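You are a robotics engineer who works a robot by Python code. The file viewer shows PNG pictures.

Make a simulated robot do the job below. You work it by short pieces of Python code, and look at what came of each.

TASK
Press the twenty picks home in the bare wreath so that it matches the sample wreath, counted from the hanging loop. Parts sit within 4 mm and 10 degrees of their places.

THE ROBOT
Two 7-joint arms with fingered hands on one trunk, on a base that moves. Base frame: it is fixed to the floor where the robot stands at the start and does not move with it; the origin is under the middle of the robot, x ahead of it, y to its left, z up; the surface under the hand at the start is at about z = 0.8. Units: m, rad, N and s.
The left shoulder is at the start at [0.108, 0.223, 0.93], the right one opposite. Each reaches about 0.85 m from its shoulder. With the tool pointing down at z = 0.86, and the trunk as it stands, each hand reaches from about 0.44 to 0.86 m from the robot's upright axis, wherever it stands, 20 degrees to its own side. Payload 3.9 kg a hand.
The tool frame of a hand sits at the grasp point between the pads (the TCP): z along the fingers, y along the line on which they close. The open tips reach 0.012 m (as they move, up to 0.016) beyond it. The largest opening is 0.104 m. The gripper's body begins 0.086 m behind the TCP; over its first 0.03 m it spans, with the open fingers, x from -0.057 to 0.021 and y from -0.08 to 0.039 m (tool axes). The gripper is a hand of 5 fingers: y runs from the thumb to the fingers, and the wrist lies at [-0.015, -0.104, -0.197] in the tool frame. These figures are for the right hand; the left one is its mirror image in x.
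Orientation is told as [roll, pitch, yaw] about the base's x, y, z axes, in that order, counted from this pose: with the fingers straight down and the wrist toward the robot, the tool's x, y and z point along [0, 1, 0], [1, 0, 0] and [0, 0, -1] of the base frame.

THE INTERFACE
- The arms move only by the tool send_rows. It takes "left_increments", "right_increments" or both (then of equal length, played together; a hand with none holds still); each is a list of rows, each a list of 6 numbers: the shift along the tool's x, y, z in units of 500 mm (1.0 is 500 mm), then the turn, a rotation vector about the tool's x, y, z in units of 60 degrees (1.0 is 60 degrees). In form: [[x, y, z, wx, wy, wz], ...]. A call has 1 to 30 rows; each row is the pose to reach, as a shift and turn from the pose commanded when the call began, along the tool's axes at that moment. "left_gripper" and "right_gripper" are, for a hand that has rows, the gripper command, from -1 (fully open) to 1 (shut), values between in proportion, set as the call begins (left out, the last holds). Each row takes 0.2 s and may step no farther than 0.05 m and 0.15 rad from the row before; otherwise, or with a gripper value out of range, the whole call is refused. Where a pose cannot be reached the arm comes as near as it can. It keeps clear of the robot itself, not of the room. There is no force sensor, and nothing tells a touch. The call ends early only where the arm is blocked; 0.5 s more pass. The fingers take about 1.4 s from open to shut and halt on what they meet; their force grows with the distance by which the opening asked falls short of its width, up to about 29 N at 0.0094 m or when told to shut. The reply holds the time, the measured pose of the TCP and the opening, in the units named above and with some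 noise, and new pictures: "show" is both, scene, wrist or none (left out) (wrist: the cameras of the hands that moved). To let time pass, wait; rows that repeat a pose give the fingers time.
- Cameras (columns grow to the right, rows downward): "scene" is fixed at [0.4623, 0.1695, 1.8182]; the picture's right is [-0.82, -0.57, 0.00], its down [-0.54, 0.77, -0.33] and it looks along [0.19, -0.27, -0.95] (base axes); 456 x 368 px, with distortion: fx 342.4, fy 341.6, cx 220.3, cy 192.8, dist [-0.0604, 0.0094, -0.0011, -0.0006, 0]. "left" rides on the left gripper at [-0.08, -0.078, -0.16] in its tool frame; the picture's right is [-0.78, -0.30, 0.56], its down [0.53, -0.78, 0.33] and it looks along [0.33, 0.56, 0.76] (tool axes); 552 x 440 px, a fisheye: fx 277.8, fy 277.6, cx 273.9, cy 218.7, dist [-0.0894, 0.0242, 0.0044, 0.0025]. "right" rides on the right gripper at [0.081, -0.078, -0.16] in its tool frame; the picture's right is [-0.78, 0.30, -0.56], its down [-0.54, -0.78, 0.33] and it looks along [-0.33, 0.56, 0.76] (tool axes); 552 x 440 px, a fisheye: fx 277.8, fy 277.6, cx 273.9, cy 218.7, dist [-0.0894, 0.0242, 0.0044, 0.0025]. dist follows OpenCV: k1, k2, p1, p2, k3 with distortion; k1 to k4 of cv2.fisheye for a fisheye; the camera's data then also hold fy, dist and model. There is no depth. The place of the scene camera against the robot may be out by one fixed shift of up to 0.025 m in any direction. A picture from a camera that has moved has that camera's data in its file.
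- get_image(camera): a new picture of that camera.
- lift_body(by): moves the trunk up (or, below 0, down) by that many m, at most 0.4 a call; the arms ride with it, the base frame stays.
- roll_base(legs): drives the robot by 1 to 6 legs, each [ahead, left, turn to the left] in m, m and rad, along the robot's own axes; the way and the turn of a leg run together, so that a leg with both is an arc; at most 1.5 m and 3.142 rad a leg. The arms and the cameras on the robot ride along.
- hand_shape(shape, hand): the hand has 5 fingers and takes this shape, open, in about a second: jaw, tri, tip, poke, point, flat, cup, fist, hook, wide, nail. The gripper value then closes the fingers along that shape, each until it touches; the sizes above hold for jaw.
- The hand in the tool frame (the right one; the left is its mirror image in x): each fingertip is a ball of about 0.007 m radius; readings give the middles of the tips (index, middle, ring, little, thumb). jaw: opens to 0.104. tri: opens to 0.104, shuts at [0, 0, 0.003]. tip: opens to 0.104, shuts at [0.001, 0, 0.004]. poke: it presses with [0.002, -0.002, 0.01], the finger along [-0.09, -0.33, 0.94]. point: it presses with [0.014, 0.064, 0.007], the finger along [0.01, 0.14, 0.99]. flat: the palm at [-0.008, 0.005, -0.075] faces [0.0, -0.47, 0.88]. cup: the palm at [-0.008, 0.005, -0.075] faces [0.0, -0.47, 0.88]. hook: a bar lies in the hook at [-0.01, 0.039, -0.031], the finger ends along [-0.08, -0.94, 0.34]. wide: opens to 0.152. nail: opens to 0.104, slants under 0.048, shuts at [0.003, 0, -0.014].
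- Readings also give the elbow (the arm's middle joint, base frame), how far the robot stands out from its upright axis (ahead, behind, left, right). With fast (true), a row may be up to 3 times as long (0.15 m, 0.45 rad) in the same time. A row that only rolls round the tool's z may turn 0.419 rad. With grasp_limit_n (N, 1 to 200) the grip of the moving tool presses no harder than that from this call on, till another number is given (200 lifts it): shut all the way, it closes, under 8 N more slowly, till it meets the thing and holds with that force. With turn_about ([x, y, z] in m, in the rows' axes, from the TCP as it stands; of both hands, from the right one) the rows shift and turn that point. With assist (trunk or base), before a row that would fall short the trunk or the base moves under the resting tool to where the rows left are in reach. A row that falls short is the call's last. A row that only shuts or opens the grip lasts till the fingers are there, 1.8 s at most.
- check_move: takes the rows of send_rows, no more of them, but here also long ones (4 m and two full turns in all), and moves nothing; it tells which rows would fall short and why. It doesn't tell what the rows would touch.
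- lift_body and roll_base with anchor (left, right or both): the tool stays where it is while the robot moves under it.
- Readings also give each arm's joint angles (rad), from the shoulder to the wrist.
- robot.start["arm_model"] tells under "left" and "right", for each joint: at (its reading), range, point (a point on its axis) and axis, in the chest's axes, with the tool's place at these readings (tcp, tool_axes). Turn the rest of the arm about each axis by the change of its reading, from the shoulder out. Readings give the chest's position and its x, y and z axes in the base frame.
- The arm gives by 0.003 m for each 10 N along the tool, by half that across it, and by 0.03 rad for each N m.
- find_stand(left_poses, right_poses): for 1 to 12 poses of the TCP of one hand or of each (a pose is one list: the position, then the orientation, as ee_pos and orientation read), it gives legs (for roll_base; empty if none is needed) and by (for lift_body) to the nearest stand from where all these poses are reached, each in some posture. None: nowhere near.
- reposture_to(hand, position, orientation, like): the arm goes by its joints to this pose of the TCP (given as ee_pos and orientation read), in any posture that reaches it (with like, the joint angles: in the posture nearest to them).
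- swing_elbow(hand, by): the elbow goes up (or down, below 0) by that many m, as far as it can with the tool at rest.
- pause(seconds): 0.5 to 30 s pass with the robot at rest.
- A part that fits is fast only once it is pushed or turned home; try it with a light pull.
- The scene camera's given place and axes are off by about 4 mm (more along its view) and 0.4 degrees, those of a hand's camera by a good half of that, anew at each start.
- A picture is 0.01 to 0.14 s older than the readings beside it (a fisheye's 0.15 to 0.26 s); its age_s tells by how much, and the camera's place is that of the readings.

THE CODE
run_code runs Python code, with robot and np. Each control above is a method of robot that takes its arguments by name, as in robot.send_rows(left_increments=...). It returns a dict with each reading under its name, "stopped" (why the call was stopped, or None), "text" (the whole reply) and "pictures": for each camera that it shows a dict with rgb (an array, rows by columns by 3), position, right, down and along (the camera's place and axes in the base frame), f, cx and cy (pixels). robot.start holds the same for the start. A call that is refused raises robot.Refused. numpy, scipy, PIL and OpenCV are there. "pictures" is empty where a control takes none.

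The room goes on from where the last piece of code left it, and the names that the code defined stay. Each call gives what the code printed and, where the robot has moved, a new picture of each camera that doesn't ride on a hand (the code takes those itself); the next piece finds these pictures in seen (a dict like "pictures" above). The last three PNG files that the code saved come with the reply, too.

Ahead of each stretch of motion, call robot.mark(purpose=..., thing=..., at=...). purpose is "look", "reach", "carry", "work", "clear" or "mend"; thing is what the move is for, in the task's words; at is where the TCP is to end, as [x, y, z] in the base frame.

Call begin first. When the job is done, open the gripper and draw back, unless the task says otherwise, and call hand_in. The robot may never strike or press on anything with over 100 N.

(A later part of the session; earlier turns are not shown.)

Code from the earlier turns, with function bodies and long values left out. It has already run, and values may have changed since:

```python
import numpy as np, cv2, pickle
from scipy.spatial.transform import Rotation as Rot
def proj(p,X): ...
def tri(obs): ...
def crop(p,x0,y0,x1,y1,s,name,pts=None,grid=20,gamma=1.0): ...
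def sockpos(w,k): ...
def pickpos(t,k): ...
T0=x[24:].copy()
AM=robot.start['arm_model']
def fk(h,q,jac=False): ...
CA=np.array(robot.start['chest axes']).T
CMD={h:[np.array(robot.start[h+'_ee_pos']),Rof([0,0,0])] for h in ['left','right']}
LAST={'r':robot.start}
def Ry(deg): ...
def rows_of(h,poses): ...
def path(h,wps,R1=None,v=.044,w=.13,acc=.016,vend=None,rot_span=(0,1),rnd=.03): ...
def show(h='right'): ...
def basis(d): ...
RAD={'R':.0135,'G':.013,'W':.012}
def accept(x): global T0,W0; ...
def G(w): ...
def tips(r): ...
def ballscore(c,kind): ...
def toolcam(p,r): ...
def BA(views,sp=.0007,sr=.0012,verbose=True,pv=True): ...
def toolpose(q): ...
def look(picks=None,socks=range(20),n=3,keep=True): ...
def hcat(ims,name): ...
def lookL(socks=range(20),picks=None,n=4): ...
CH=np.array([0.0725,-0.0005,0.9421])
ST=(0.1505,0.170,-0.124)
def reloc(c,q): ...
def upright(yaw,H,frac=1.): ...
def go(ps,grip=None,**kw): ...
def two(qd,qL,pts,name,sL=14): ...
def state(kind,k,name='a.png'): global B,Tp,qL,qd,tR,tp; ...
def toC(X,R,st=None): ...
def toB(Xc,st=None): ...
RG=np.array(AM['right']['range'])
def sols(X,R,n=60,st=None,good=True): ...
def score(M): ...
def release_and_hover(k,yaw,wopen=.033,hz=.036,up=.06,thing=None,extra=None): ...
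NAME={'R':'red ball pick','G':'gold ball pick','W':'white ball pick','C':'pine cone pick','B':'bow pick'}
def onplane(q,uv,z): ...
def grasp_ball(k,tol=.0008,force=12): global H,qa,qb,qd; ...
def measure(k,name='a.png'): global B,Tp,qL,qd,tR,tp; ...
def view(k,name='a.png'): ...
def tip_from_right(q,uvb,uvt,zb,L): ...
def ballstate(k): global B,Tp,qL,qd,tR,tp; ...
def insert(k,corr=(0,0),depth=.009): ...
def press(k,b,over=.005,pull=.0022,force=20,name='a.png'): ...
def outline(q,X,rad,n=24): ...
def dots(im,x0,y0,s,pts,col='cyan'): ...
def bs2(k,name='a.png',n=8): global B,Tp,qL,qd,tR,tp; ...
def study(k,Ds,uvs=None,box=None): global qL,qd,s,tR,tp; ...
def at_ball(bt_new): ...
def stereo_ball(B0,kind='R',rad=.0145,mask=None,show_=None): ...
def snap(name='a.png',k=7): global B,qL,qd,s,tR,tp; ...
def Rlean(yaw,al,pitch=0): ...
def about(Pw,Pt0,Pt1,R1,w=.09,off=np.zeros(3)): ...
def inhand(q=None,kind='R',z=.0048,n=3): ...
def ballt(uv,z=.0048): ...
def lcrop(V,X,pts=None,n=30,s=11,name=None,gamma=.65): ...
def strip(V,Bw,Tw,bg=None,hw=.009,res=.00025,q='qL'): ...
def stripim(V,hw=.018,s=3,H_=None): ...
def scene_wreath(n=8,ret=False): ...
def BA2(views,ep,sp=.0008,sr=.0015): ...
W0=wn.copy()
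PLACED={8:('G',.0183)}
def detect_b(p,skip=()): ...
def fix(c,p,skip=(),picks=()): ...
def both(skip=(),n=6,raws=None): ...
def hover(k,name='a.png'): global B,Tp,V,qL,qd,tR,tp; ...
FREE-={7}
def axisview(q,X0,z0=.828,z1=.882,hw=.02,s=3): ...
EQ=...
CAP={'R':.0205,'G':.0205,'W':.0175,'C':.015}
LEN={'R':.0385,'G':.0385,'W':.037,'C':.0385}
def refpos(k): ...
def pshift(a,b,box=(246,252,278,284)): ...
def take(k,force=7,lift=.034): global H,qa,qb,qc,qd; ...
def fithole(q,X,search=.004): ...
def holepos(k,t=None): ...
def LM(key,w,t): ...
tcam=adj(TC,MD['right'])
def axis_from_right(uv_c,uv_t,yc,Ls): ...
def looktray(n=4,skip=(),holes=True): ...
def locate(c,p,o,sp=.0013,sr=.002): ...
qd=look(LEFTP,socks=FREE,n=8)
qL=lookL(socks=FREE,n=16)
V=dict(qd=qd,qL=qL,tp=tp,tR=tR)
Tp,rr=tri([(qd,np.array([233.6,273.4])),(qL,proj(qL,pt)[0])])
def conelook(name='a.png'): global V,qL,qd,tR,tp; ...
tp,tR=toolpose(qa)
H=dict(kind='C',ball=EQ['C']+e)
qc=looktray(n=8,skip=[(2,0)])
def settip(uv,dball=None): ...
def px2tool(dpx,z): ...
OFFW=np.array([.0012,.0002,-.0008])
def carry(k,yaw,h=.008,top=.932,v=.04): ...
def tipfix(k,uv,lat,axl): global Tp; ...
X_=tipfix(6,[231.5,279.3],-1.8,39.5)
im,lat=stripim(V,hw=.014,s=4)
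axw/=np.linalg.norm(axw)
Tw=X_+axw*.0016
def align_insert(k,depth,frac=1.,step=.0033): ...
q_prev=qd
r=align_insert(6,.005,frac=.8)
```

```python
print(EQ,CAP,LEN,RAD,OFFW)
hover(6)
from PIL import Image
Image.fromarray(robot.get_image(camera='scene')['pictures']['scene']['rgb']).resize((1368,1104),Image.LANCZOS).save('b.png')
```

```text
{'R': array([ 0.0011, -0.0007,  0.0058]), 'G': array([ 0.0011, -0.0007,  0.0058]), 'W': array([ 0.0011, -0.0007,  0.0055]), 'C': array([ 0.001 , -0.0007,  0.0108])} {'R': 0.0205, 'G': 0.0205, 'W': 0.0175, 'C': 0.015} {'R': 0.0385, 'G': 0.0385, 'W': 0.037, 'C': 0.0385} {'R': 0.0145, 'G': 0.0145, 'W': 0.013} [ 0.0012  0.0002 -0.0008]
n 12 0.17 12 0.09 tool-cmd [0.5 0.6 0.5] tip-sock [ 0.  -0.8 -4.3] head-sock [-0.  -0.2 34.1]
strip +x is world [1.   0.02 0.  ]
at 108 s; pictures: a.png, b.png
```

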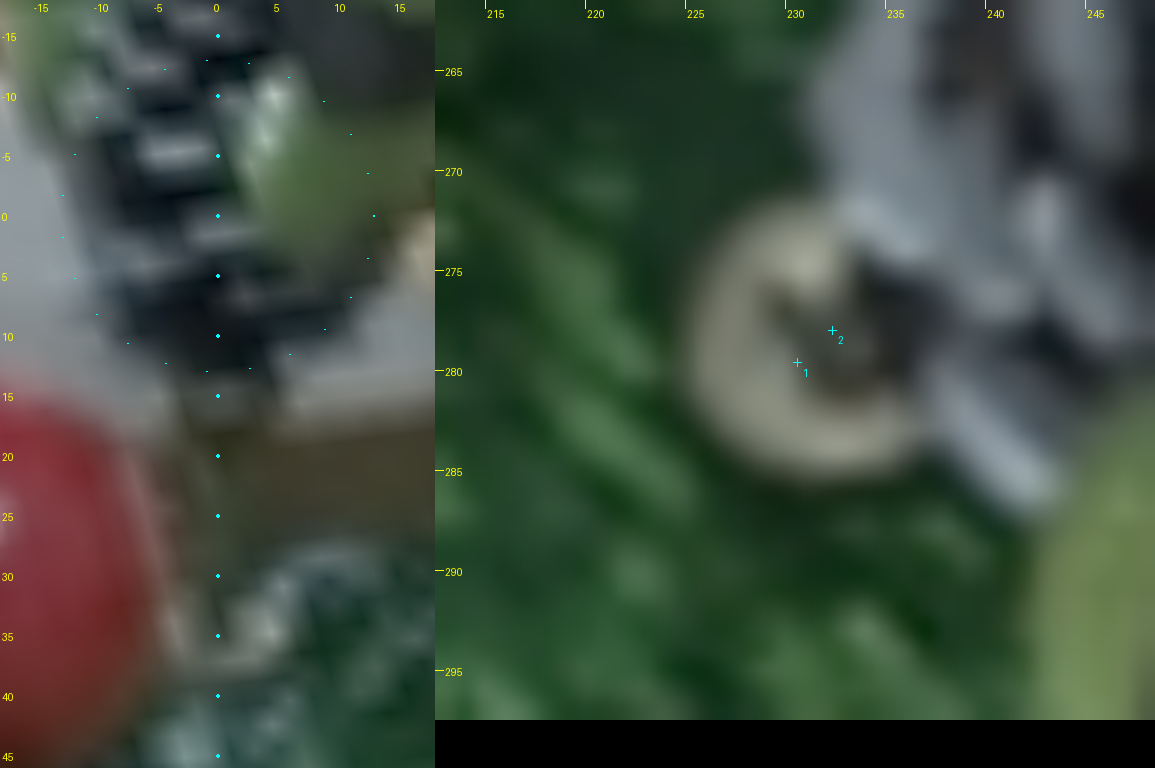

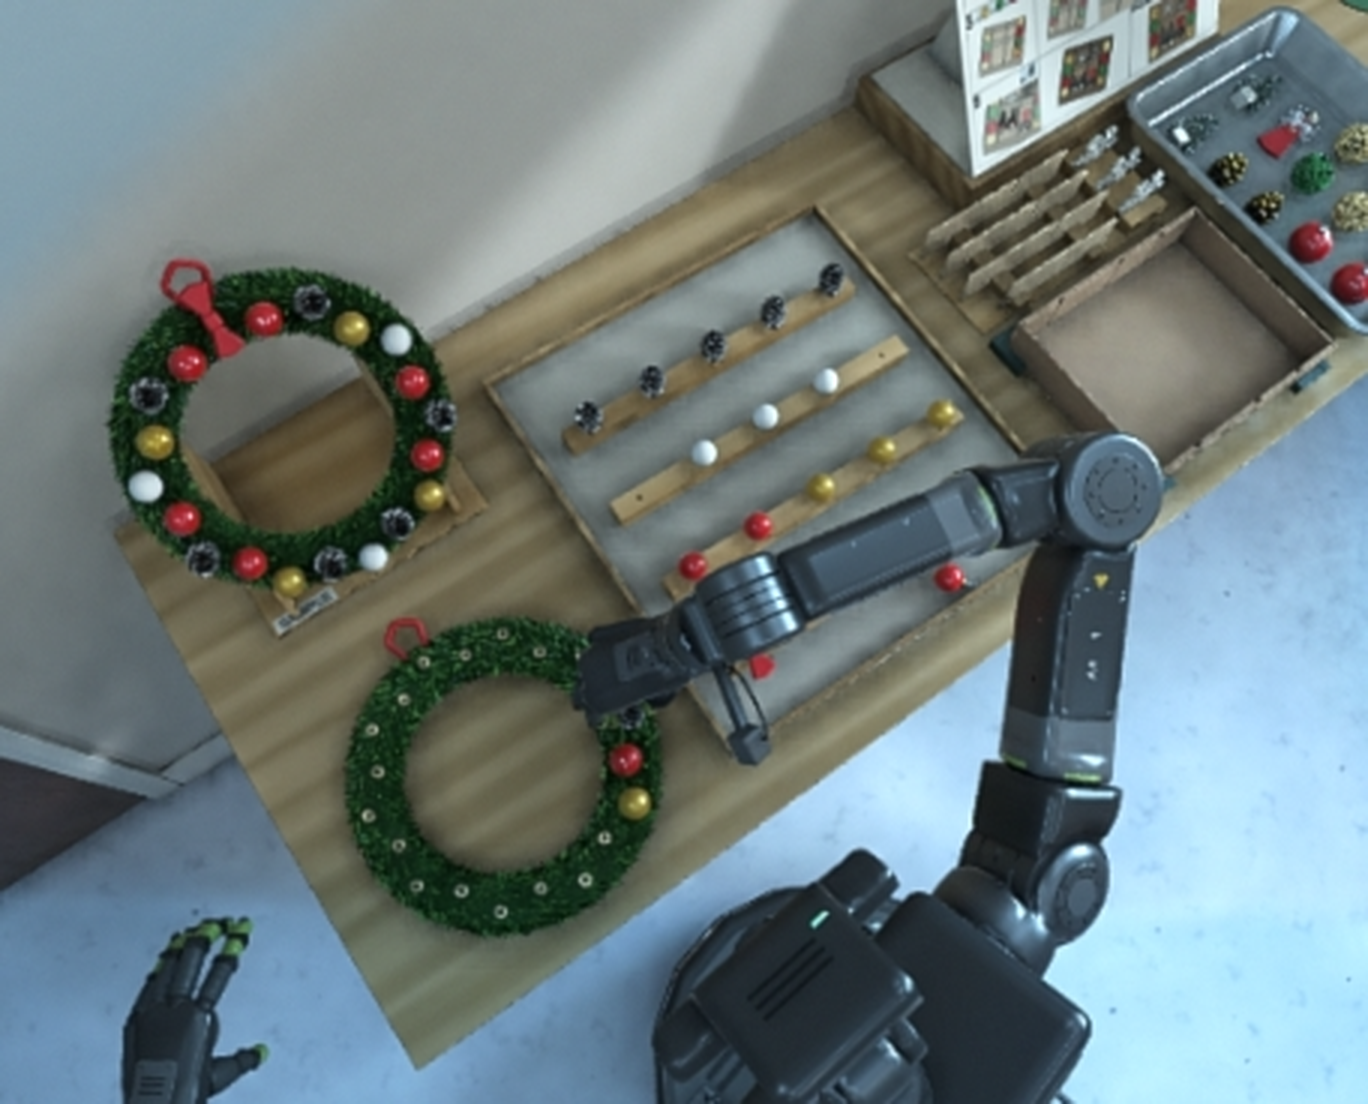

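```python
c,R=CMD['right'];c=c.copy();q_before=qd
robot.mark(purpose='work',thing='press the pine cone home in socket 6',at=(c-[0,0,.0203]).tolist())
r=go([(c+[0,.0003*min(1,z/.004),-z],R) for z in [.003,.007,.011,.0145,.0175,.0203]],G(.012),grasp_limit_n=16)
print(r['right_grip_width'],np.array(r['right_fingertips'])[[0,1,4]]*1e3)
hover(6);print(pshift(q_before,qd))
hcat([crop(q_before,215,235,300,305,7,None,gamma=.7,grid=10),crop(qd,215,235,300,305,7,None,gamma=.7,grid=10)],'b.png')
```

```text
0.0161 [[  8.5  14.4   3.5]
 [ -8.3  12.    2.7]
 [ -0.4 -17.2   3.5]]
n 10 0.15 12 0.11 tool-cmd [1.4 0.7 4.6] tip-sock [  1.1  -0.2 -20.6] head-sock [ 0.9  0.2 17.9]
strip +x is world [1.   0.02 0.  ]
(array([0.4, 0.2]), 0.84)
at 110 s; pictures: scene, a.png, b.png
```

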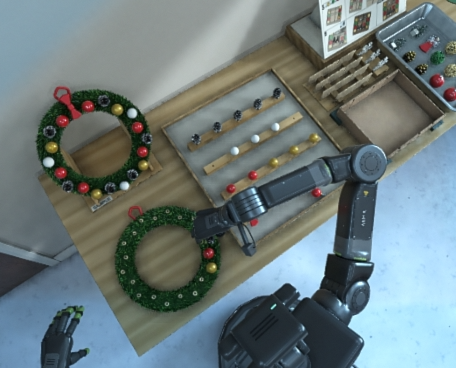

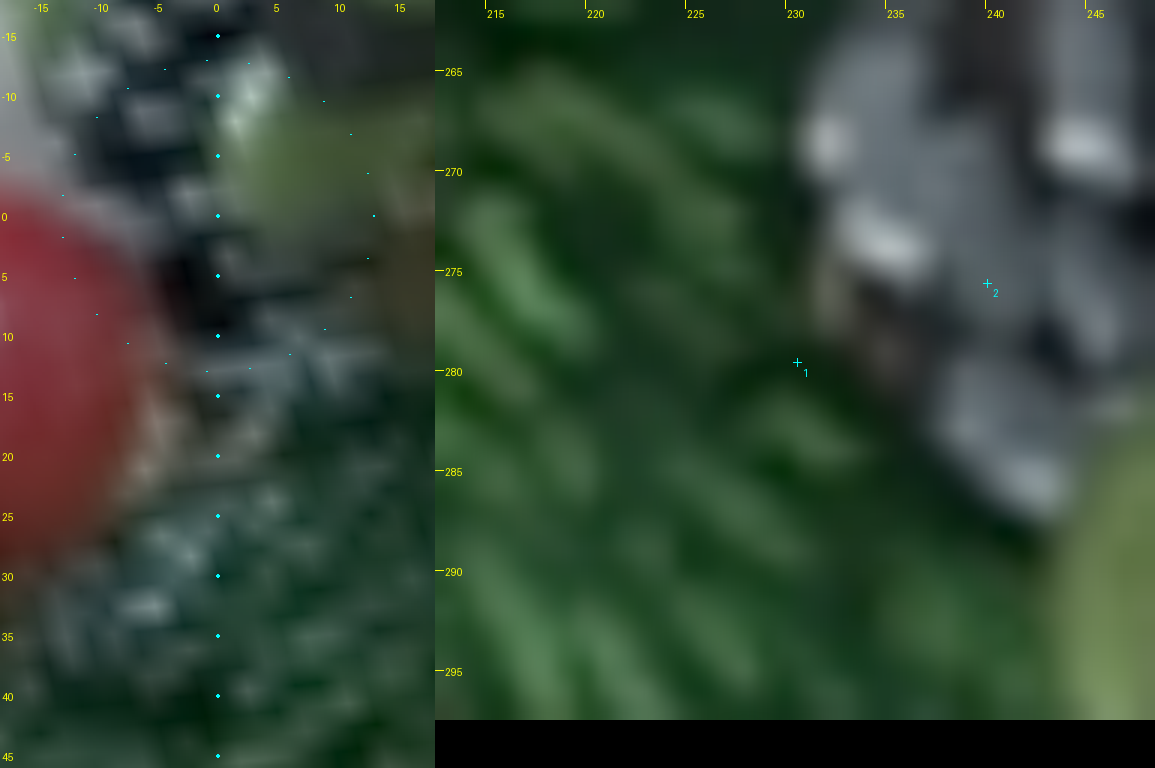

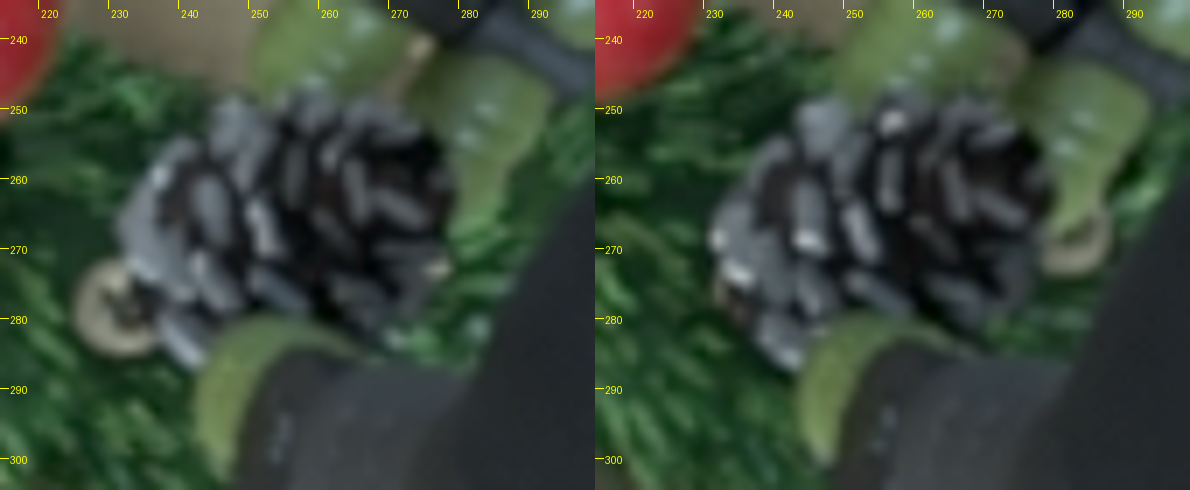

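```python
c,R=CMD['right'];c=c.copy();q_before=qd
robot.mark(purpose='work',thing='light pull on the pine cone in socket 6',at=(c+[0,0,.0066]).tolist())
r=go([(c+[0,0,z],R) for z in [.0035,.0066]])
hover(6);print(r['right_grip_width'],pshift(q_before,qd))
hcat([crop(q_before,215,235,300,305,7,None,gamma=.7,grid=10),crop(qd,215,235,300,305,7,None,gamma=.7,grid=10)],'b.png')
```

```text
n 12 0.15 12 0.08 tool-cmd [ 0.8 -0.  -1.9] tip-sock [  0.3  -1.2 -20.5] head-sock [ 0.3 -0.6 18. ]
strip +x is world [ 1.    0.02 -0.  ]
0.0154 (array([-1.,  0.]), 0.82)
at 111 s; pictures: scene, a.png, b.png
```

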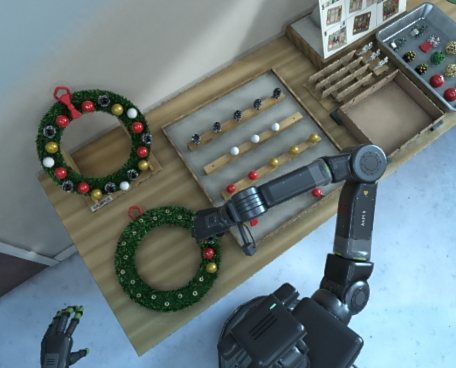

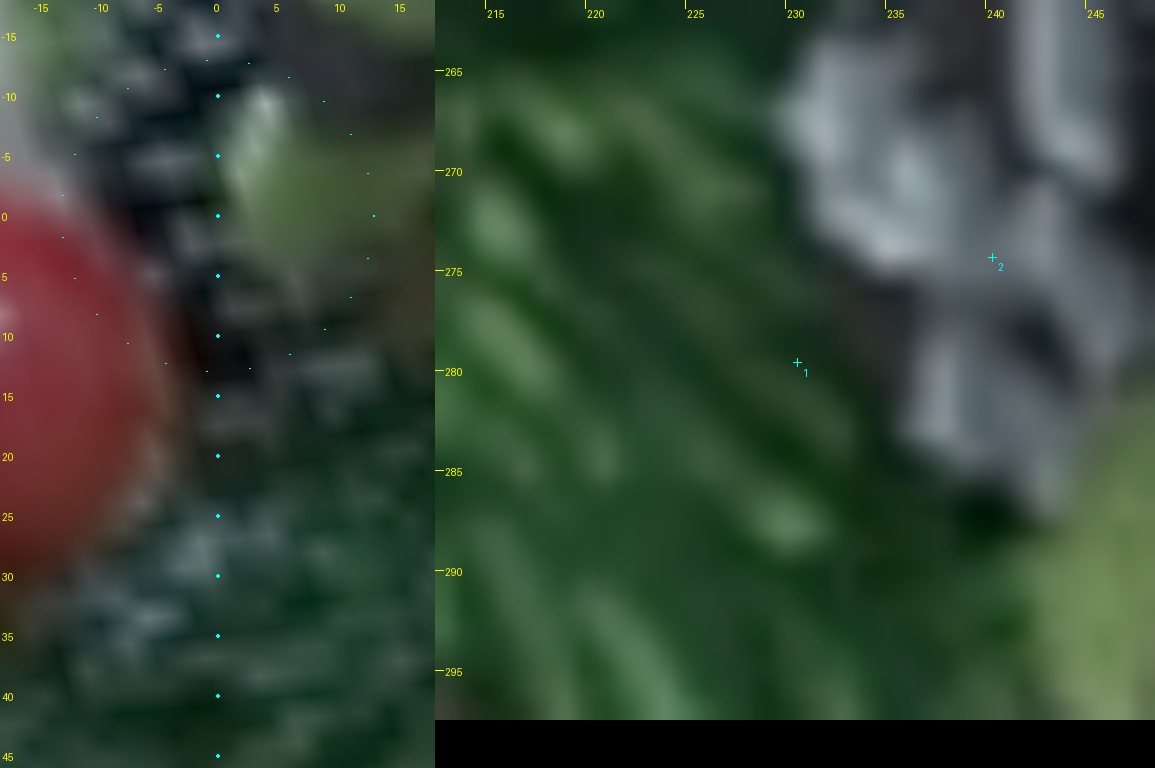

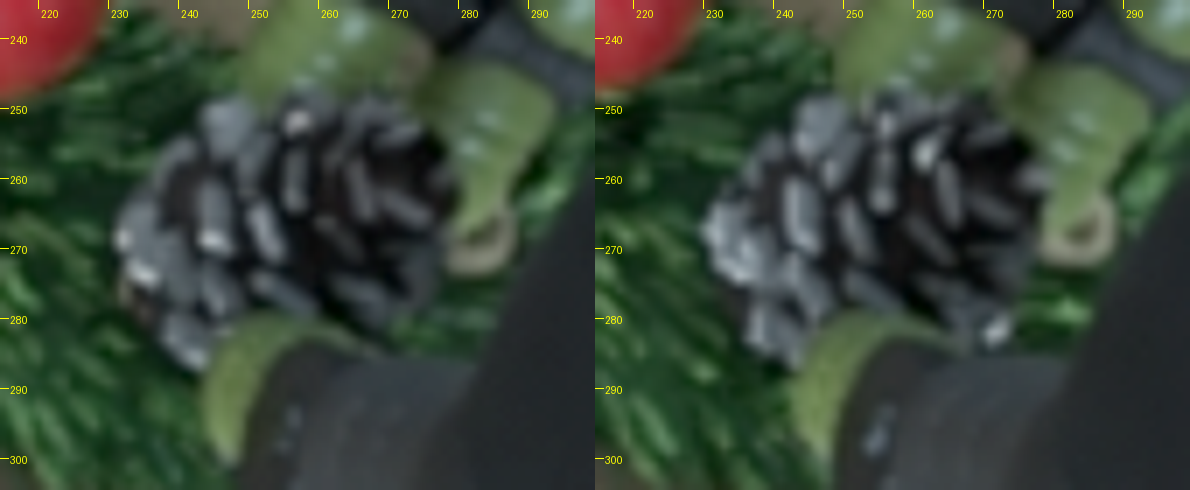

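```python
FREE-={6};PLACED[6]=('C',.0183)
print(ST, T0, W0)
r=LAST['r'];print({k:v for k,v in r.items() if k not in('pictures','text')})
```

```text
(0.1505, 0.17, -0.124) [ 0.5491 -0.117  -0.3844  0.1     0.08    0.8495  0.8496  0.8481  0.8527  0.8433] [ 0.6802  0.1173  0.8283 -0.2911  0.135   0.121 ]
{'stopped': None, 'time_s': 110.7, 'left_ee_pos': [0.7303, 0.4028, 0.8868], 'left_orientation': [-0.172, -0.436, -0.844], 'left_grip_width': 0.1037, 'left_shape': 'jaw', 'left_fingertips': [[-0.0066, 0.0582, 0.0025], [0.011, 0.0599, 0.0043], [0.0273, 0.0602, 0.0001], [0.0427, 0.0576, -0.018], [0.0002, -0.0589, 0.002]], 'left_joint angles': [1.236, 1.339, -0.471, 1.82, 2.03, -1.035, -0.34], 'left_elbow': [0.399, 0.6817, 0.89], 'right_ee_pos': [0.6078, 0.0064, 0.8598], 'right_orientation': [0.019, 0.001, 0.788], 'right_grip_width': 0.0154, 'right_shape': 'tri', 'right_fingertips': [[0.0086, 0.0154, 0.0038], [-0.009, 0.0121, 0.004], [-0.0246, -0.0035, -0.0652], [-0.0369, -0.0042, -0.0704], [-0.0004, -0.0172, 0.0035]], 'right_joint angles': [-0.588, 2.229, 1.29, 2.128, 1.841, -0.942, 0.311], 'right_elbow': [0.3733, -0.3355, 1.0524], "right joints allow a turn about the tool's z of": [1.222, -1.571], 'trunk travel left (down, up)': [-0.074, 0.318], 'robot x, y, heading': [0.1514, 0.1709, -0.123], 'stands out': [0.624, 0.452, 0.61, 0.539], 'chest position': [0.2225, 0.16, 0.9419], 'chest axes': [[0.93, -0.1144, -0.3492], [0.1218, 0.9926, -0.0008], [0.3467, -0.0418, 0.937]]}
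at 111 s; pictures: none, as the robot has not moved
```

```python
k=(0,2);X=pickpos(T0,k);c,Rc=CMD['right'];top=.93
ps=[(c.copy(),Rc.copy())]+path('right',[np.r_[c[:2],top],np.r_[X[:2],top]],Ry(-3),rnd=.03,rot_span=(.14,.95))
robot.mark(purpose='reach',thing='red ball pick',at=(X+[0,0,.006]).tolist())
r=go(ps,G(.033),grasp_limit_n=12)
print(r['right_joint angles'],r['right_elbow'],r['right_ee_pos'],r['chest position'],AM['right']['range'])
q=np.array(r['right_joint angles']);q2=q.copy();q2[0]+=np.pi;q2[1]=np.pi-q[1];q2[2]-=np.pi
for f in np.linspace(0,1,7):
    x,R_=fk('right',q+(q2-q)*f);print((toB(x)-toB(fk('right',q)[0])).round(3))
```

```text
[-0.098, 1.508, 1.319, 2.176, 1.712, -1.742, 0.508] [0.1957, -0.3914, 0.9216] [0.4899, -0.2648, 0.9299] [0.223, 0.1577, 0.9386] [[-1.15192, 2.96706], [-0.40143, 2.56563], [-2.56563, 2.56563], [0.03491, 2.51327], [-2.86234, 2.86234], [-2.00713, 2.00713], [-3.00197, 3.00197]]
[0. 0. 0.]
[0.006 0.008 0.003]
[0.008 0.011 0.006]
[0.005 0.008 0.009]
[0.001 0.002 0.009]
[-0.001 -0.002  0.005]
[0. 0. 0.]
at 115 s; pictures: scene
```

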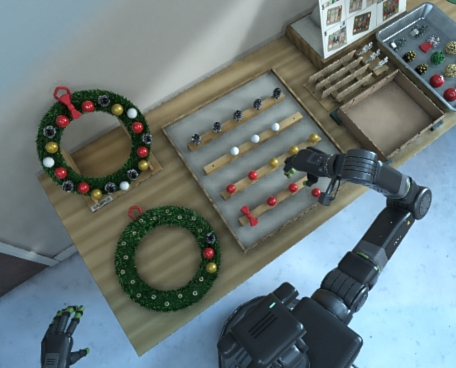

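```python
print(CH,CA)
tgt=X+[0,0,.038];R1=Ry(-3)
for good in (True,False):
    qs,m,el=sols(tgt,R1,n=400,good=good)
    ok=(qs[:,0]>1.5)&(abs(qs[:,1]-1.57)<.35)
    for a,b,e in list(zip(qs[ok],m[ok],el[ok]))[:14]:
        P=np.array([toB(fk('right',q+(a-q)*f)[0]) for f in np.linspace(0,1,15)]);L=P[0]+(P[-1]-P[0])*np.linspace(0,1,15)[:,None]
        print(a.round(2),round(b,2),e.round(3),'minz',P[:,2].min().round(3),'dev',np.linalg.norm((P-L)[:,:2],axis=1).max().round(3), 'end',P[-1].round(3))
```

```text
[ 0.0725 -0.0005  0.9421] [[ 0.9377  0.      0.3475]
 [ 0.0005  1.     -0.0014]
 [-0.3475  0.0015  0.9377]]
[ 1.53  1.88 -0.64  2.27  1.76 -1.31  0.44] 0.25 [ 0.116 -0.368  0.978] minz 0.887 dev 0.041 end [ 0.489 -0.265  0.887]
[ 1.53  1.88 -0.64  2.27  1.76 -1.31  0.44] 0.25 [ 0.116 -0.368  0.978] minz 0.887 dev 0.041 end [ 0.489 -0.265  0.887]
[ 1.53  1.88 -0.64  2.27  1.76 -1.32  0.44] 0.25 [ 0.116 -0.368  0.978] minz 0.887 dev 0.041 end [ 0.489 -0.265  0.887]
[ 1.54  1.88 -0.65  2.27  1.76 -1.32  0.44] 0.25 [ 0.117 -0.368  0.977] minz 0.887 dev 0.04 end [ 0.489 -0.265  0.887]
[ 1.55  1.87 -0.66  2.27  1.76 -1.33  0.44] 0.25 [ 0.118 -0.369  0.975] minz 0.887 dev 0.04 end [ 0.489 -0.265  0.887]
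[ 1.56  1.87 -0.66  2.27  1.75 -1.33  0.44] 0.25 [ 0.118 -0.369  0.973] minz 0.887 dev 0.039 end [ 0.489 -0.265  0.887]
[ 1.56  1.87 -0.66  2.27  1.75 -1.33  0.44] 0.25 [ 0.118 -0.369  0.973] minz 0.887 dev 0.039 end [ 0.489 -0.265  0.887]
[ 1.57  1.86 -0.67  2.27  1.75 -1.34  0.44] 0.25 [ 0.119 -0.37   0.972] minz 0.887 dev 0.039 end [ 0.489 -0.265  0.887]
[ 1.58  1.86 -0.68  2.27  1.75 -1.34  0.44] 0.25 [ 0.12  -0.37   0.971] minz 0.887 dev 0.038 end [ 0.489 -0.265  0.887]
[ 1.61  1.85 -0.69  2.27  1.75 -1.35  0.45] 0.25 [ 0.121 -0.371  0.968] minz 0.887 dev 0.037 end [ 0.489 -0.265  0.887]
[ 1.64  1.84 -0.72  2.27  1.74 -1.37  0.45] 0.25 [ 0.124 -0.372  0.964] minz 0.887 dev 0.036 end [ 0.489 -0.265  0.887]
[ 1.67  1.83 -0.74  2.27  1.74 -1.38  0.45] 0.25 [ 0.125 -0.373  0.962] minz 0.887 dev 0.035 end [ 0.489 -0.265  0.887]
[ 1.72  1.82 -0.78  2.27  1.73 -1.4   0.45] 0.25 [ 0.128 -0.375  0.957] minz 0.887 dev 0.034 end [ 0.489 -0.265  0.887]
[ 1.74  1.81 -0.79  2.27  1.72 -1.41  0.45] 0.25 [ 0.129 -0.375  0.955] minz 0.887 dev 0.033 end [ 0.489 -0.265  0.887]
at 115 s; pictures: none, as the robot has not moved
```

```python
for z in (.038,.055):
  tgt=X+[0,0,z]
  qs,m,el=[np.concatenate(a) for a in zip(*[sols(tgt,R1,n=600,good=g_) for g_ in (True,False)])]
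  for q1 in (2.0,2.2,2.4,2.6,2.8):
    d=abs(qs[:,0]-q1)+10*(abs(qs[:,1]-1.57)>.4);i=d.argmin();a=qs[i]
    P=np.array([toB(fk('right',q+(a-q)*f)[0]) for f in np.linspace(0,1,15)]);L=P[0]+(P[-1]-P[0])*np.linspace(0,1,15)[:,None]
    print(z,a.round(2),round(m[i],2),el[i].round(3),'z',P[::2,2].round(3),'dev',np.linalg.norm((P-L)[:,:2],axis=1)[::2].round(3))
```

```text
0.038 [ 1.99  1.77 -1.    2.27  1.69 -1.48  0.46] 0.25 [ 0.141 -0.38   0.937] z [0.936 0.934 0.931 0.928 0.923 0.915 0.903 0.887] dev [0.    0.016 0.025 0.027 0.022 0.013 0.005 0.   ]
0.038 [ 2.2   1.75 -1.18  2.27  1.68 -1.53  0.47] 0.25 [ 0.149 -0.382  0.926] z [0.936 0.934 0.932 0.929 0.924 0.915 0.903 0.887] dev [0.    0.015 0.022 0.023 0.017 0.008 0.002 0.   ]
0.038 [ 2.4   1.74 -1.36  2.27  1.66 -1.57  0.47] 0.25 [ 0.157 -0.383  0.916] z [0.936 0.934 0.933 0.93  0.925 0.916 0.903 0.887] dev [0.    0.014 0.02  0.019 0.012 0.004 0.003 0.   ]
0.038 [ 2.6   1.73 -1.53  2.27  1.65 -1.6   0.48] 0.25 [ 0.163 -0.384  0.909] z [0.936 0.935 0.934 0.931 0.926 0.917 0.903 0.887] dev [0.    0.013 0.018 0.015 0.007 0.003 0.006 0.   ]
0.038 [ 2.78  1.74 -1.7   2.27  1.63 -1.64  0.48] 0.18 [ 0.169 -0.385  0.901] z [0.936 0.935 0.935 0.933 0.927 0.917 0.903 0.887] dev [0.    0.012 0.016 0.011 0.003 0.007 0.009 0.   ]
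0.055 [ 2.    1.73 -0.95  2.23  1.71 -1.55  0.47] 0.28 [ 0.153 -0.383  0.938] z [0.936 0.935 0.934 0.933 0.93  0.925 0.916 0.904] dev [0.    0.014 0.022 0.023 0.02  0.013 0.005 0.   ]
0.055 [ 2.19  1.71 -1.12  2.23  1.7  -1.58  0.48] 0.28 [ 0.16  -0.384  0.93 ] z [0.936 0.935 0.935 0.934 0.931 0.925 0.916 0.904] dev [0.    0.013 0.02  0.021 0.016 0.009 0.002 0.   ]
0.055 [ 2.4   1.7  -1.31  2.23  1.69 -1.61  0.48] 0.28 [ 0.166 -0.386  0.923] z [0.936 0.935 0.935 0.934 0.932 0.926 0.916 0.904] dev [0.    0.012 0.018 0.018 0.012 0.005 0.001 0.   ]
0.055 [ 2.59  1.7  -1.48  2.23  1.68 -1.64  0.48] 0.28 [ 0.171 -0.386  0.917] z [0.936 0.936 0.936 0.935 0.932 0.926 0.916 0.904] dev [0.    0.012 0.017 0.015 0.009 0.002 0.003 0.   ]
0.055 [ 2.81  1.7  -1.68  2.23  1.66 -1.67  0.49] 0.15 [ 0.177 -0.387  0.911] z [0.936 0.936 0.937 0.937 0.933 0.927 0.916 0.904] dev [0.    0.011 0.015 0.012 0.004 0.003 0.006 0.   ]
at 115 s; pictures: none, as the robot has not moved
```

```python
tgt=X+[0,0,.038]
r=robot.reposture_to(hand='right',position=tgt.tolist(),orientation=[0,0,float(np.radians(-3))],like=[2.4,1.74,-1.36,2.27,1.66,-1.57,.47])
LAST['r']=r;CMD['right']=[tgt.copy(),R1.copy()]
print(r['text'][:300]);print(r['right_joint angles'],r['right_ee_pos'],r['right_orientation'],r['right_grip_width'],r['right_elbow'],tgt)
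qd=looktray();tp,tR=toolpose(qd);print(len(qd['o']),qd['rms'],(tp-tgt)*1e3)
# reach test from here for every remaining socket
for s_,yaw in [(5,35),(4,30),(3,65),(2,45),(1,-10),(0,74),(9,40),(12,30),(15,20),(17,30),(19,-10)]:
    print(s_,yaw,robot.check_move(right_increments=rows_of('right',[(np.r_[tgt[:2],.93],R1),(np.r_[sockpos(W0,s_)[:2],.93],Ry(yaw)),(sockpos(W0,s_)+[0,0,.02],Ry(yaw))]))['text'][:150])
```

```text
time_s: 119.9
left_ee_pos: [0.73, 0.402, 0.8868]
left_orientation: [-0.172, -0.436, -0.844]
left_grip_width: 0.1037
left_shape: jaw
left_fingertips: [[-0.0066, 0.0582, 0.0025], [0.011, 0.0599, 0.0043], [0.0273, 0.0602, 0.0001], [0.0427, 0.0576, -0.018], [0.0002, -0.0589, 0.002]]
left_joint angles: [
[-0.89, 1.405, 1.943, 2.267, 1.682, -1.559, 0.487] [0.4886, -0.2642, 0.8874] [0.0, 0.005, -0.055] 0.0324 [0.1569, -0.3855, 0.9225] [ 0.4891 -0.2653  0.8875]
7 0.23528272488293112 [ 0.4113 -1.5216  0.0029]
5 35 every row is in reach
right fingertips at the last pose, as now bent (base frame): [[0.66, 0.023, 0.844], [0.67, 0.007, 0.844], [0.654, -0.023, 0.904]
4 30 every row is in reach
right fingertips at the last pose, as now bent (base frame): [[0.7, 0.002, 0.844], [0.708, -0.014, 0.844], [0.69, -0.043, 0.904]
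3 65 every row is in reach
right fingertips at the last pose, as now bent (base frame): [[0.722, 0.029, 0.844], [0.738, 0.02, 0.844], [0.74, -0.014, 0.904]
2 45 right hand would fall short: row 2 (row 2: joint 2 at its end (1 is at the shoulder); short by 0.005 m and 0.017 rad; another posture of the arm reach
1 -10 right hand would fall short: row 2, 3 (row 2: joint 2 at its end (1 is at the shoulder); short by 0.082 m and 0.035 rad; another posture of the arm re
0 74 right hand would fall short: row 2, 3 (row 2: joint 2 at its end (1 is at the shoulder); short by 0.094 m and 0.279 rad; another posture of the arm re
9 40 every row is in reach
right fingertips at the last pose, as now bent (base frame): [[0.572, 0.137, 0.844], [0.583, 0.122, 0.844], [0.57, 0.091, 0.904]
12 30 right hand would fall short: row 2, 3 (row 2: joint 2 at its end (1 is at the shoulder); short by 0.133 m and 0.157 rad; another posture of the arm re
15 20 right hand would fall short: row 2, 3 (row 2: joint 2 at its end (1 is at the shoulder); short by 0.186 m and 0.14 rad; another posture of the arm rea
17 30 right hand would fall short: row 2, 3 (row 2: joint 2 at its end (1 is at the shoulder); short by 0.163 m and 0.175 rad; another posture of the arm re
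19 -10 right hand would fall short: row 2, 3 (row 2: joint 2 at its end (1 is at the shoulder); short by 0.151 m and 0.035 rad; another posture of the arm re
at 120 s; pictures: scene
```

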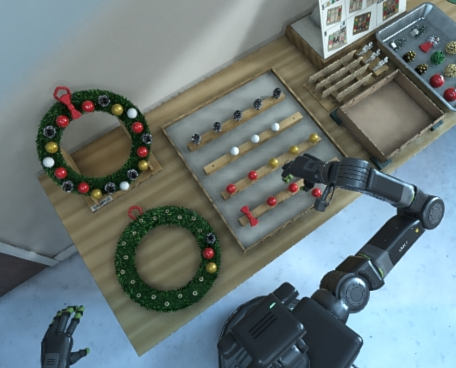

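```python
print(r['text'])
for s_,yaw in [(2,45),(15,20)]:
    print(s_,yaw,robot.check_move(right_increments=rows_of('right',[(np.r_[tgt[:2],.93],R1),(np.r_[sockpos(W0,s_)[:2],.93],Ry(yaw)),(sockpos(W0,s_)+[0,0,.02],Ry(yaw))]))['text'])
```

```text
time_s: 119.9
left_ee_pos: [0.73, 0.402, 0.8868]
left_orientation: [-0.172, -0.436, -0.844]
left_grip_width: 0.1037
left_shape: jaw
left_fingertips: [[-0.0066, 0.0582, 0.0025], [0.011, 0.0599, 0.0043], [0.0273, 0.0602, 0.0001], [0.0427, 0.0576, -0.018], [0.0002, -0.0589, 0.002]]
left_joint angles: [1.25, 1.337, -0.473, 1.819, 2.03, -1.042, -0.335]
left_elbow: [0.4015, 0.6793, 0.8863]
right_ee_pos: [0.4886, -0.2642, 0.8874]
right_orientation: [0.0, 0.005, -0.055]
right_grip_width: 0.0324
right_shape: tri
right_fingertips: [[0.0084, 0.0244, 0.0038], [-0.0089, 0.023, 0.0036], [-0.0247, -0.0061, -0.0564], [-0.0361, -0.0087, -0.0623], [0.0006, -0.0246, 0.0036]]
right_joint angles: [-0.89, 1.405, 1.943, 2.267, 1.682, -1.559, 0.487]
right_elbow: [0.1569, -0.3855, 0.9225]
trunk travel left (down, up): [-0.074, 0.318]
robot x, y, heading: [0.1513, 0.1709, -0.123]
stands out: [0.623, 0.453, 0.609, 0.617]
chest position: [0.2229, 0.1577, 0.9387]
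chest axes: [[0.9287, -0.114, -0.3528], [0.1219, 0.9925, 0.0], [0.3502, -0.043, 0.9357]]
2 45 right hand would fall short: row 2 (row 2: joint 2 at its end (1 is at the shoulder); short by 0.005 m and 0.017 rad; another posture of the arm reaches the last pose; with assist the robot looks for a place from which the rows are in reach)
right fingertips at the last pose, as now bent (base frame): [[0.773, 0.033, 0.844], [0.785, 0.02, 0.844], [0.775, -0.013, 0.904], [0.781, -0.022, 0.91], [0.744, -0.008, 0.845]]
15 20 right hand would fall short: row 2, 3 (row 2: joint 2 at its end (1 is at the shoulder); short by 0.186 m and 0.14 rad; another posture of the arm reaches the last pose; with assist the robot looks for a place from which the rows are in reach)
right fingertips at the last pose, as now bent (base frame): [[0.734, 0.25, 0.844], [0.74, 0.233, 0.844], [0.717, 0.207, 0.904], [0.719, 0.196, 0.91], [0.691, 0.225, 0.845]]
at 120 s; pictures: scene
```

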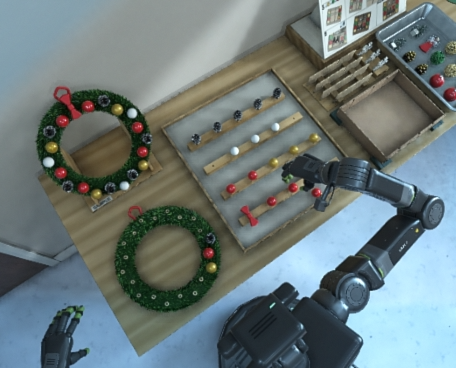

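```python
import time
c0,R0c=CMD['right']
def fam(wps):
    ps=[(np.array(p,float),R_) for p,R_ in wps]+[(np.r_[sockpos(W0,15)[:2],.93],Ry(20))]
    t=robot.check_move(right_increments=rows_of('right',ps))['text'].split('\n')[0]
    return t[:110]
S5=sockpos(W0,5)
t0=time.time()
for z in (.93,.98):
  for name,w in {
    'straight':[([c0[0],c0[1],z],Ry(-3)),([S5[0],S5[1],z],Ry(35))],
    'fwd':[([c0[0],c0[1],z],Ry(-3)),([.62,-.26,z],Ry(-3)),([S5[0],S5[1],z],Ry(35))],
    'fwd2':[([c0[0],c0[1],z],Ry(-3)),([.70,-.30,z],Ry(-3)),([S5[0],S5[1],z],Ry(35))],
    'yaw+':[([c0[0],c0[1],z],Ry(35)),([S5[0],S5[1],z],Ry(35))],
    'yaw-':[([c0[0],c0[1],z],Ry(-35)),([S5[0],S5[1],z],Ry(-20))],
    'left':[([c0[0],c0[1],z],Ry(-3)),([.48,0,z],Ry(-3)),([S5[0],S5[1],z],Ry(35))],
    'pitch':[([c0[0],c0[1],z],Rlean(-3,0,20)),([S5[0],S5[1],z],Rlean(0,0,20))],
    'pitch-':[([c0[0],c0[1],z],Rlean(-3,0,-20)),([S5[0],S5[1],z],Rlean(0,0,-20))],
    'roll':[([c0[0],c0[1],z],Rlean(-3,20,0)),([S5[0],S5[1],z],Rlean(0,20,0))],
    'roll-':[([c0[0],c0[1],z],Rlean(-3,-20,0)),([S5[0],S5[1],z],Rlean(0,-20,0))],
    }.items(): print(z,name,fam(w))
print(time.time()-t0)
```

```text
0.93 straight right hand would fall short: row 3 (row 3: joint 2 at its end (1 is at the shoulder); short by 0.166 m and 0.1
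0.93 fwd right hand would fall short: row 4 (row 4: joint 2 at its end (1 is at the shoulder); short by 0.165 m and 0.1
0.93 fwd2 right hand would fall short: row 4 (row 4: joint 2 at its end (1 is at the shoulder); short by 0.167 m and 0.1
0.93 yaw+ right hand would fall short: row 3 (row 3: joint 2 at its end (1 is at the shoulder); short by 0.167 m and 0.1
0.93 yaw- right hand would fall short: row 3 (row 3: joint 2 at its end (1 is at the shoulder); short by 0.237 m and 0.6
0.93 left right hand would fall short: row 4 (row 4: joint 2 at its end (1 is at the shoulder); short by 0.166 m and 0.1
0.93 pitch right hand would fall short: row 3 (row 3: joint 2 at its end (1 is at the shoulder); short by 0.176 m and 0.3
0.93 pitch- right hand would fall short: row 3 (row 3: joint 2 at its end (1 is at the shoulder); short by 0.242 m and 0.5
0.93 roll right hand would fall short: row 2, 3 (row 2: joint 2 at its end (1 is at the shoulder); short by 0.027 m and 
0.93 roll- right hand would fall short: row 3 (row 3: joint 2 at its end (1 is at the shoulder); short by 0.152 m and 0.3
0.98 straight right hand would fall short: row 3 (row 3: joint 2 at its end (1 is at the shoulder); short by 0.176 m and 0.1
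0.98 fwd right hand would fall short: row 4 (row 4: joint 2 at its end (1 is at the shoulder); short by 0.177 m and 0.1
0.98 fwd2 right hand would fall short: row 4 (row 4: joint 2 at its end (1 is at the shoulder); short by 0.178 m and 0.1
0.98 yaw+ right hand would fall short: row 3 (row 3: joint 2 at its end (1 is at the shoulder); short by 0.177 m and 0.1
0.98 yaw- right hand would fall short: row 2, 3 (row 2: joint 2 at its end (1 is at the shoulder); short by 0.006 m and 
0.98 left right hand would fall short: row 4 (row 4: joint 2 at its end (1 is at the shoulder); short by 0.178 m and 0.1
0.98 pitch right hand would fall short: row 3 (row 3: joint 2 at its end (1 is at the shoulder); short by 0.183 m and 0.3
0.98 pitch- right hand would fall short: row 2, 3 (row 2: joint 2 at its end (1 is at the shoulder); short by 0.017 m and 
0.98 roll right hand would fall short: row 2, 3 (row 2: joint 2 at its end (1 is at the shoulder); short by 0.035 m and 
0.98 roll- right hand would fall short: row 3 (row 3: joint 2 at its end (1 is at the shoulder); short by 0.161 m and 0.3
8.468798637390137
at 120 s; pictures: scene
```

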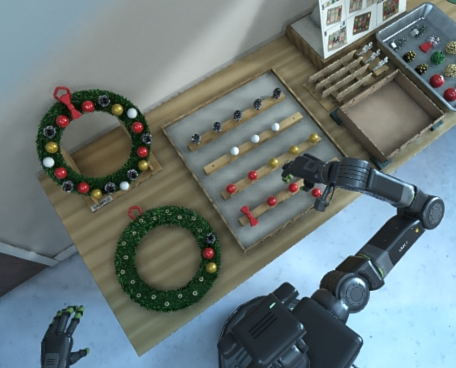

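```python
def simik(q,poses,CHs=None,CAs=None,k0=0.,qr=None,lam=.02,sub=4,wrot=.3):
    CHs=CH if CHs is None else CHs;CAs=CA if CAs is None else CAs;Rb=Rot.from_euler('z',ST[2]).as_matrix();q=np.array(q,float);out=[]
    mid=RG.mean(1);hw=(RG[:,1]-RG[:,0])/2
    for X_,R_ in poses:
        Xc=CAs.T@(Rb.T@(np.array(X_)-[ST[0],ST[1],0])-CHs);Rc=CAs.T@Rb.T@R_
        for i in range(sub):
            x,r_,J,pt=fk('right',q,True);e=np.r_[Xc-x,cv2.Rodrigues(Rc@r_.T)[0][:,0]*wrot];J[3:]*=wrot
            Ji=J.T@np.linalg.inv(J@J.T+lam**2*np.eye(6));g=k0*((mid if qr is None else qr)-q)-.1*((q-mid)/hw)**15
            q=np.clip(q+Ji@e+(np.eye(7)-np.linalg.pinv(J)@J)@g,RG[:,0],RG[:,1])
        x,r_,J,pt=fk('right',q,True);out.append((q.copy(),np.linalg.norm(Xc-x),Rb@(CHs+CAs@pt[3])+[ST[0],ST[1],0]))
    return out
def lin(wps,step=.01):
    out=[]
    for (a,Ra),(b,Rb_) in zip(wps[:-1],wps[1:]):
        a,b=np.array(a,float),np.array(b,float);rv=Rot.from_matrix(Rb_@Ra.T).as_rotvec();n=int(max(np.linalg.norm(b-a)/step,np.linalg.norm(rv)/.03))+1
        out+=[(a+(b-a)*i/n,Rot.from_rotvec(rv*i/n).as_matrix()@Ra) for i in range(1,n+1)]
    return out
q6=[-0.588, 2.229, 1.29, 2.128, 1.841, -0.942, 0.311]
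P=lin([([.607,.005,.86],Ry(45)),([.607,.005,.93],Ry(45)),([.489,-.265,.93],Ry(-3))])
print('actual',[-0.098, 1.508, 1.319, 2.176, 1.712, -1.742, 0.508], 'start q', AM['right']['at'])
for k0 in (0,.002,.01,.03):
    o=simik(q6,P,k0=k0);print(k0,o[-1][0].round(2),o[-1][2].round(3))
    o=simik(q6,P,k0=k0,qr=np.array(AM['right']['at']));print('  rest',o[-1][0].round(2),o[-1][2].round(3))
print(robot.start['text'][:1500] if 'text' in robot.start else robot.start.keys())
```

```text
actual [-0.098, 1.508, 1.319, 2.176, 1.712, -1.742, 0.508] start q [0.76428, 2.16264, 0.47508, 1.93609, 2.17136, -1.52804, 0.56426]
0 [-0.18  1.5   1.38  2.18  1.7  -1.73  0.5 ] [ 0.191 -0.39   0.924]
  rest [-0.18  1.5   1.38  2.18  1.7  -1.73  0.5 ] [ 0.191 -0.39   0.924]
0.002 [ 0.15  1.49  1.06  2.18  1.69 -1.76  0.5 ] [ 0.197 -0.39   0.918]
  rest [ 0.07  1.49  1.14  2.18  1.69 -1.75  0.5 ] [ 0.195 -0.39   0.92 ]
0.01 [ 0.76  1.42  0.52  2.18  1.65 -1.86  0.51] [ 0.221 -0.391  0.899]
  rest [ 0.59  1.45  0.66  2.18  1.66 -1.82  0.51] [ 0.211 -0.391  0.907]
0.03 [ 1.31  1.89 -0.32  2.18  1.86 -1.38  0.42] [ 0.125 -0.366  1.   ]
  rest [ 0.75  1.42  0.53  2.18  1.65 -1.86  0.51] [ 0.22  -0.391  0.9  ]
time_s: 0.0
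left_ee_pos: [0.6111, 0.0501, 1.0878]
left_orientation: [0.002, 0.001, 0.001]
left_grip_width: 0.1035
left_shape: jaw
left_fingertips: [[-0.0066, 0.0582, 0.0025], [0.011, 0.0599, 0.0043], [0.0273, 0.0602, 0.0001], [0.0427, 0.0576, -0.018], [0.0002, -0.0589, 0.002]]
left_joint angles: [2.306, 0.115, -0.857, 1.108, 0.979, -2.014, 0.757]
left_elbow: [0.4053, 0.2467, 1.0647]
right_ee_pos: [0.367, -0.3293, 1.0702]
right_orientation: [0.002, 0.003, 0.0]
right_grip_width: 0.1039
right_shape: jaw
right_fingertips: [[0.0066, 0.0583, 0.0036], [-0.011, 0.0591, 0.0032], [-0.0279, 0.0589, -0.0001], [-0.0438, 0.0563, -0.0184], [-0.0002, -0.058, 0.0015]]
right_joint angles: [0.764, 2.162, 0.475, 1.936, 2.171, -1.529, 0.564]
right_elbow: [0.0495, -0.4897, 1.1113]
trunk travel left (down, up): [-0.075, 0.316]
robot x, y, heading: [0.0006, -0.0008, 0.004]
stands out: [0.688, 0.452, 0.324, 0.572]
chest position: [0.0725, -0.0021, 0.9421]
chest axes: [[0.9377, 0.0005, -0.3475], [0.0, 1.0, 0.0015], [0.3475, -0.0014, 0.9377]]
at 120 s; pictures: none, as the robot has not moved
```

```python
qn=np.array(LAST['r']['right_joint angles']);c0,R0c=CMD['right']
def chest(dz,unbow):
    th=.355-unbow;piv=CH-CA[:,2]*.21;CAs=Rot.from_euler('y',th).as_matrix();return piv+CAs[:,2]*.21+[0,0,dz],CAs
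def trip(k,yk,s,ys,top=.932):
    X_=pickpos(T0,k);S=sockpos(W0,s)
    return [(X_+[0,0,.006],Ry(yk)),(np.r_[X_[:2],top],Ry(yk)),(np.r_[S[:2],top],Ry(ys)),(S+[0,0,.022],Ry(ys)),(np.r_[S[:2],top],Ry(ys))]
JOB=[((0,2),-3,5,35),((2,3),-3,4,30),((1,4),-5,3,65),((3,4),-15,2,45),((0,0),68,0,74),((0,1),0,1,-10),((3,3),0,9,40),((2,2),0,10,30),((3,2),0,11,30),((1,3),0,12,30),((1,1),0,13,20),((3,1),0,14,20),((1,0),0,15,20),((2,1),0,16,20),((1,2),0,17,30),((3,0),0,18,20),((0,2),0,19,-10)]
def simjob(q,dz,ub,job=JOB,verbose=True):
    for f in np.linspace(0,1,12):
        q=simik(q,[(c0,R0c)],*chest(dz*f,ub*f),k0=.0005)[-1][0]
    CHs,CAs=chest(dz,ub);last=(c0,R0c);res=[]
    for j in job:
        w=trip(*j);w=[last,(np.r_[w[0][0][:2],last[0][2]],w[0][1])]+w;last=w[-1]
        o=simik(q,lin(w,.015),CHs,CAs,k0=.0005,sub=3);q=o[-1][0];Q=np.array([a[0] for a in o]);err=max(a[1] for a in o);m=np.minimum(Q-RG[:,0],RG[:,1]-Q).min(0)
        res.append(err)
        if verbose:print(j,'err',round(err,4),'margin',m.min().round(2),'j',m.argmin()+1,'q',q.round(2),'minsing',abs(Q[:,1]-1.571).min().round(2))
    return res
for dz,ub in [(.08,.09),(.12,.135),(.12,0),(.12,.3)]:
    print(dz,ub);simjob(qn,dz,ub,JOB[:5]+JOB[9:10]+JOB[12:13]+JOB[14:])
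```

```text
0.08 0.09
((0, 2), -3, 5, 35) err 0.0 margin 0.14 j 4 q [-0.7   2.33  1.2   2.01  1.69 -0.89  0.47] minsing 0.01
((2, 3), -3, 4, 30) err 0.0 margin 0.17 j 2 q [-0.66  2.38  1.09  1.88  1.74 -0.83  0.45] minsing 0.17
((1, 4), -5, 3, 65) err 0.0 margin 0.05 j 2 q [-0.86  2.51  1.23  1.49  2.27 -0.97 -0.58] minsing 0.0
((3, 4), -15, 2, 45) err 0.0088 margin 0.0 j 2 q [-0.9   2.57  1.29  1.45  1.98 -0.92 -0.11] minsing 0.46
((0, 0), 68, 0, 74) err 0.1554 margin 0.0 j 2 q [-1.04  2.57  1.41  1.01  2.28 -1.16 -0.8 ] minsing 0.26
((1, 3), 0, 12, 30) err 0.15 margin 0.0 j 2 q [-0.9   2.57  1.55  2.03  1.35 -1.22  1.27] minsing 0.01
((1, 0), 0, 15, 20) err 0.2178 margin 0.0 j 2 q [-0.97  2.57  1.52  1.71  1.3  -1.23  1.19] minsing 0.41
((1, 2), 0, 17, 30) err 0.1968 margin 0.0 j 2 q [-1.01  2.57  1.48  1.48  1.46 -1.05  0.72] minsing 0.0
((3, 0), 0, 18, 20) err 0.2022 margin 0.0 j 2 q [-1.01  2.57  1.47  1.41  1.4  -1.11  0.82] minsing 0.82
((0, 2), 0, 19, -10) err 0.1988 margin 0.0 j 2 q [-1.01  2.57  1.48  1.48  1.24 -1.41  1.36] minsing 0.01
0.12 0.135
((0, 2), -3, 5, 35) err 0.0 margin 0.16 j 4 q [-0.74  2.36  1.04  2.02  1.62 -0.74  0.51] minsing 0.01
((2, 3), -3, 4, 30) err 0.0 margin 0.12 j 2 q [-0.75  2.41  0.99  1.89  1.66 -0.72  0.49] minsing 0.22
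((1, 4), -5, 3, 65) err 0.0 margin 0.03 j 2 q [-0.94  2.53  1.14  1.49  2.3  -0.87 -0.65] minsing 0.01
((3, 4), -15, 2, 45) err 0.0168 margin 0.0 j 2 q [-0.98  2.57  1.2   1.45  1.99 -0.81 -0.14] minsing 0.49
((0, 0), 68, 0, 74) err 0.1684 margin 0.0 j 1 q [-1.12  2.57  1.3   1.    2.35 -1.06 -0.87] minsing 0.3
((1, 3), 0, 12, 30) err 0.1588 margin 0.0 j 1 q [-1.02  2.57  1.47  2.05  1.22 -1.18  1.32] minsing 0.01
((1, 0), 0, 15, 20) err 0.2292 margin 0.0 j 1 q [-1.07  2.57  1.44  1.72  1.23 -1.17  1.23] minsing 0.45
((1, 2), 0, 17, 30) err 0.2104 margin 0.0 j 1 q [-1.09  2.57  1.4   1.49  1.41 -0.96  0.75] minsing 0.0
((3, 0), 0, 18, 20) err 0.2162 margin 0.0 j 1 q [-1.1   2.57  1.39  1.42  1.37 -1.01  0.86] minsing 0.86
((0, 2), 0, 19, -10) err 0.2119 margin 0.0 j 1 q [-1.09  2.57  1.4   1.48  1.2  -1.33  1.41] minsing 0.01
0.12 0
((0, 2), -3, 5, 35) err 0.0 margin 0.1 j 4 q [-0.67  2.29  1.19  2.1   1.57 -0.86  0.57] minsing 0.02
((2, 3), -3, 4, 30) err 0.0 margin 0.2 j 2 q [-0.6   2.35  1.06  1.98  1.61 -0.79  0.56] minsing 0.11
((1, 4), -5, 3, 65) err 0.0 margin 0.09 j 2 q [-0.79  2.46  1.2   1.6   2.21 -0.89 -0.54] minsing 0.0
((3, 4), -15, 2, 45) err 0.0 margin 0.02 j 2 q [-0.84  2.52  1.26  1.56  1.9  -0.85 -0.03] minsing 0.38
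((0, 0), 68, 0, 74) err 0.1291 margin 0.0 j 2 q [-1.    2.57  1.43  1.11  2.21 -1.1  -0.75] minsing 0.21
((1, 3), 0, 12, 30) err 0.1566 margin 0.0 j 2 q [-0.89  2.57  1.55  2.11  1.24 -1.27  1.36] minsing 0.0
((1, 0), 0, 15, 20) err 0.2176 margin 0.0 j 2 q [-0.96  2.57  1.52  1.79  1.21 -1.27  1.26] minsing 0.36
((1, 2), 0, 17, 30) err 0.1902 margin 0.0 j 2 q [-0.98  2.57  1.49  1.57  1.36 -1.06  0.8 ] minsing 0.0
((3, 0), 0, 18, 20) err 0.1928 margin 0.0 j 2 q [-0.99  2.57  1.49  1.49  1.31 -1.11  0.89] minsing 0.75
((0, 2), 0, 19, -10) err 0.1913 margin 0.0 j 2 q [-0.98  2.57  1.49  1.56  1.16 -1.43  1.43] minsing 0.0
0.12 0.3
((0, 2), -3, 5, 35) err 0.0 margin 0.07 j 2 q [-0.9   2.45  0.94  1.89  1.72 -0.63  0.4 ] minsing 0.0
((2, 3), -3, 4, 30) err 0.0 margin 0.04 j 2 q [-0.94  2.48  0.94  1.76  1.75 -0.65  0.38] minsing 0.38
((1, 4), -5, 3, 65) err 0.0536 margin 0.0 j 1 q [-1.11  2.57  1.04  1.32  2.46 -0.87 -0.8 ] minsing 0.0
((3, 4), -15, 2, 45) err 0.099 margin 0.0 j 1 q [-1.12  2.57  1.06  1.29  2.2  -0.75 -0.32] minsing 0.64
((0, 0), 68, 0, 74) err 0.2351 margin 0.0 j 1 q [-1.15  2.57  1.13  0.88  2.57 -1.04 -1.02] minsing 0.43
((1, 3), 0, 12, 30) err 0.1943 margin 0.0 j 1 q [-1.12  2.57  1.34  1.96  1.25 -1.02  1.27] minsing 0.0
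((1, 0), 0, 15, 20) err 0.2557 margin 0.0 j 1 q [-1.15  2.57  1.3   1.63  1.29 -1.01  1.2 ] minsing 0.59
((1, 2), 0, 17, 30) err 0.2501 margin 0.0 j 1 q [-1.15  2.57  1.24  1.39  1.55 -0.81  0.68] minsing 0.14
((3, 0), 0, 18, 20) err 0.2585 margin 0.0 j 1 q [-1.15  2.57  1.22  1.32  1.5  -0.86  0.8 ] minsing 0.99
((0, 2), 0, 19, -10) err 0.2494 margin 0.0 j 1 q [-1.15  2.57  1.23  1.39  1.3  -1.17  1.39] minsing 0.01
at 120 s; pictures: none, as the robot has not moved
```

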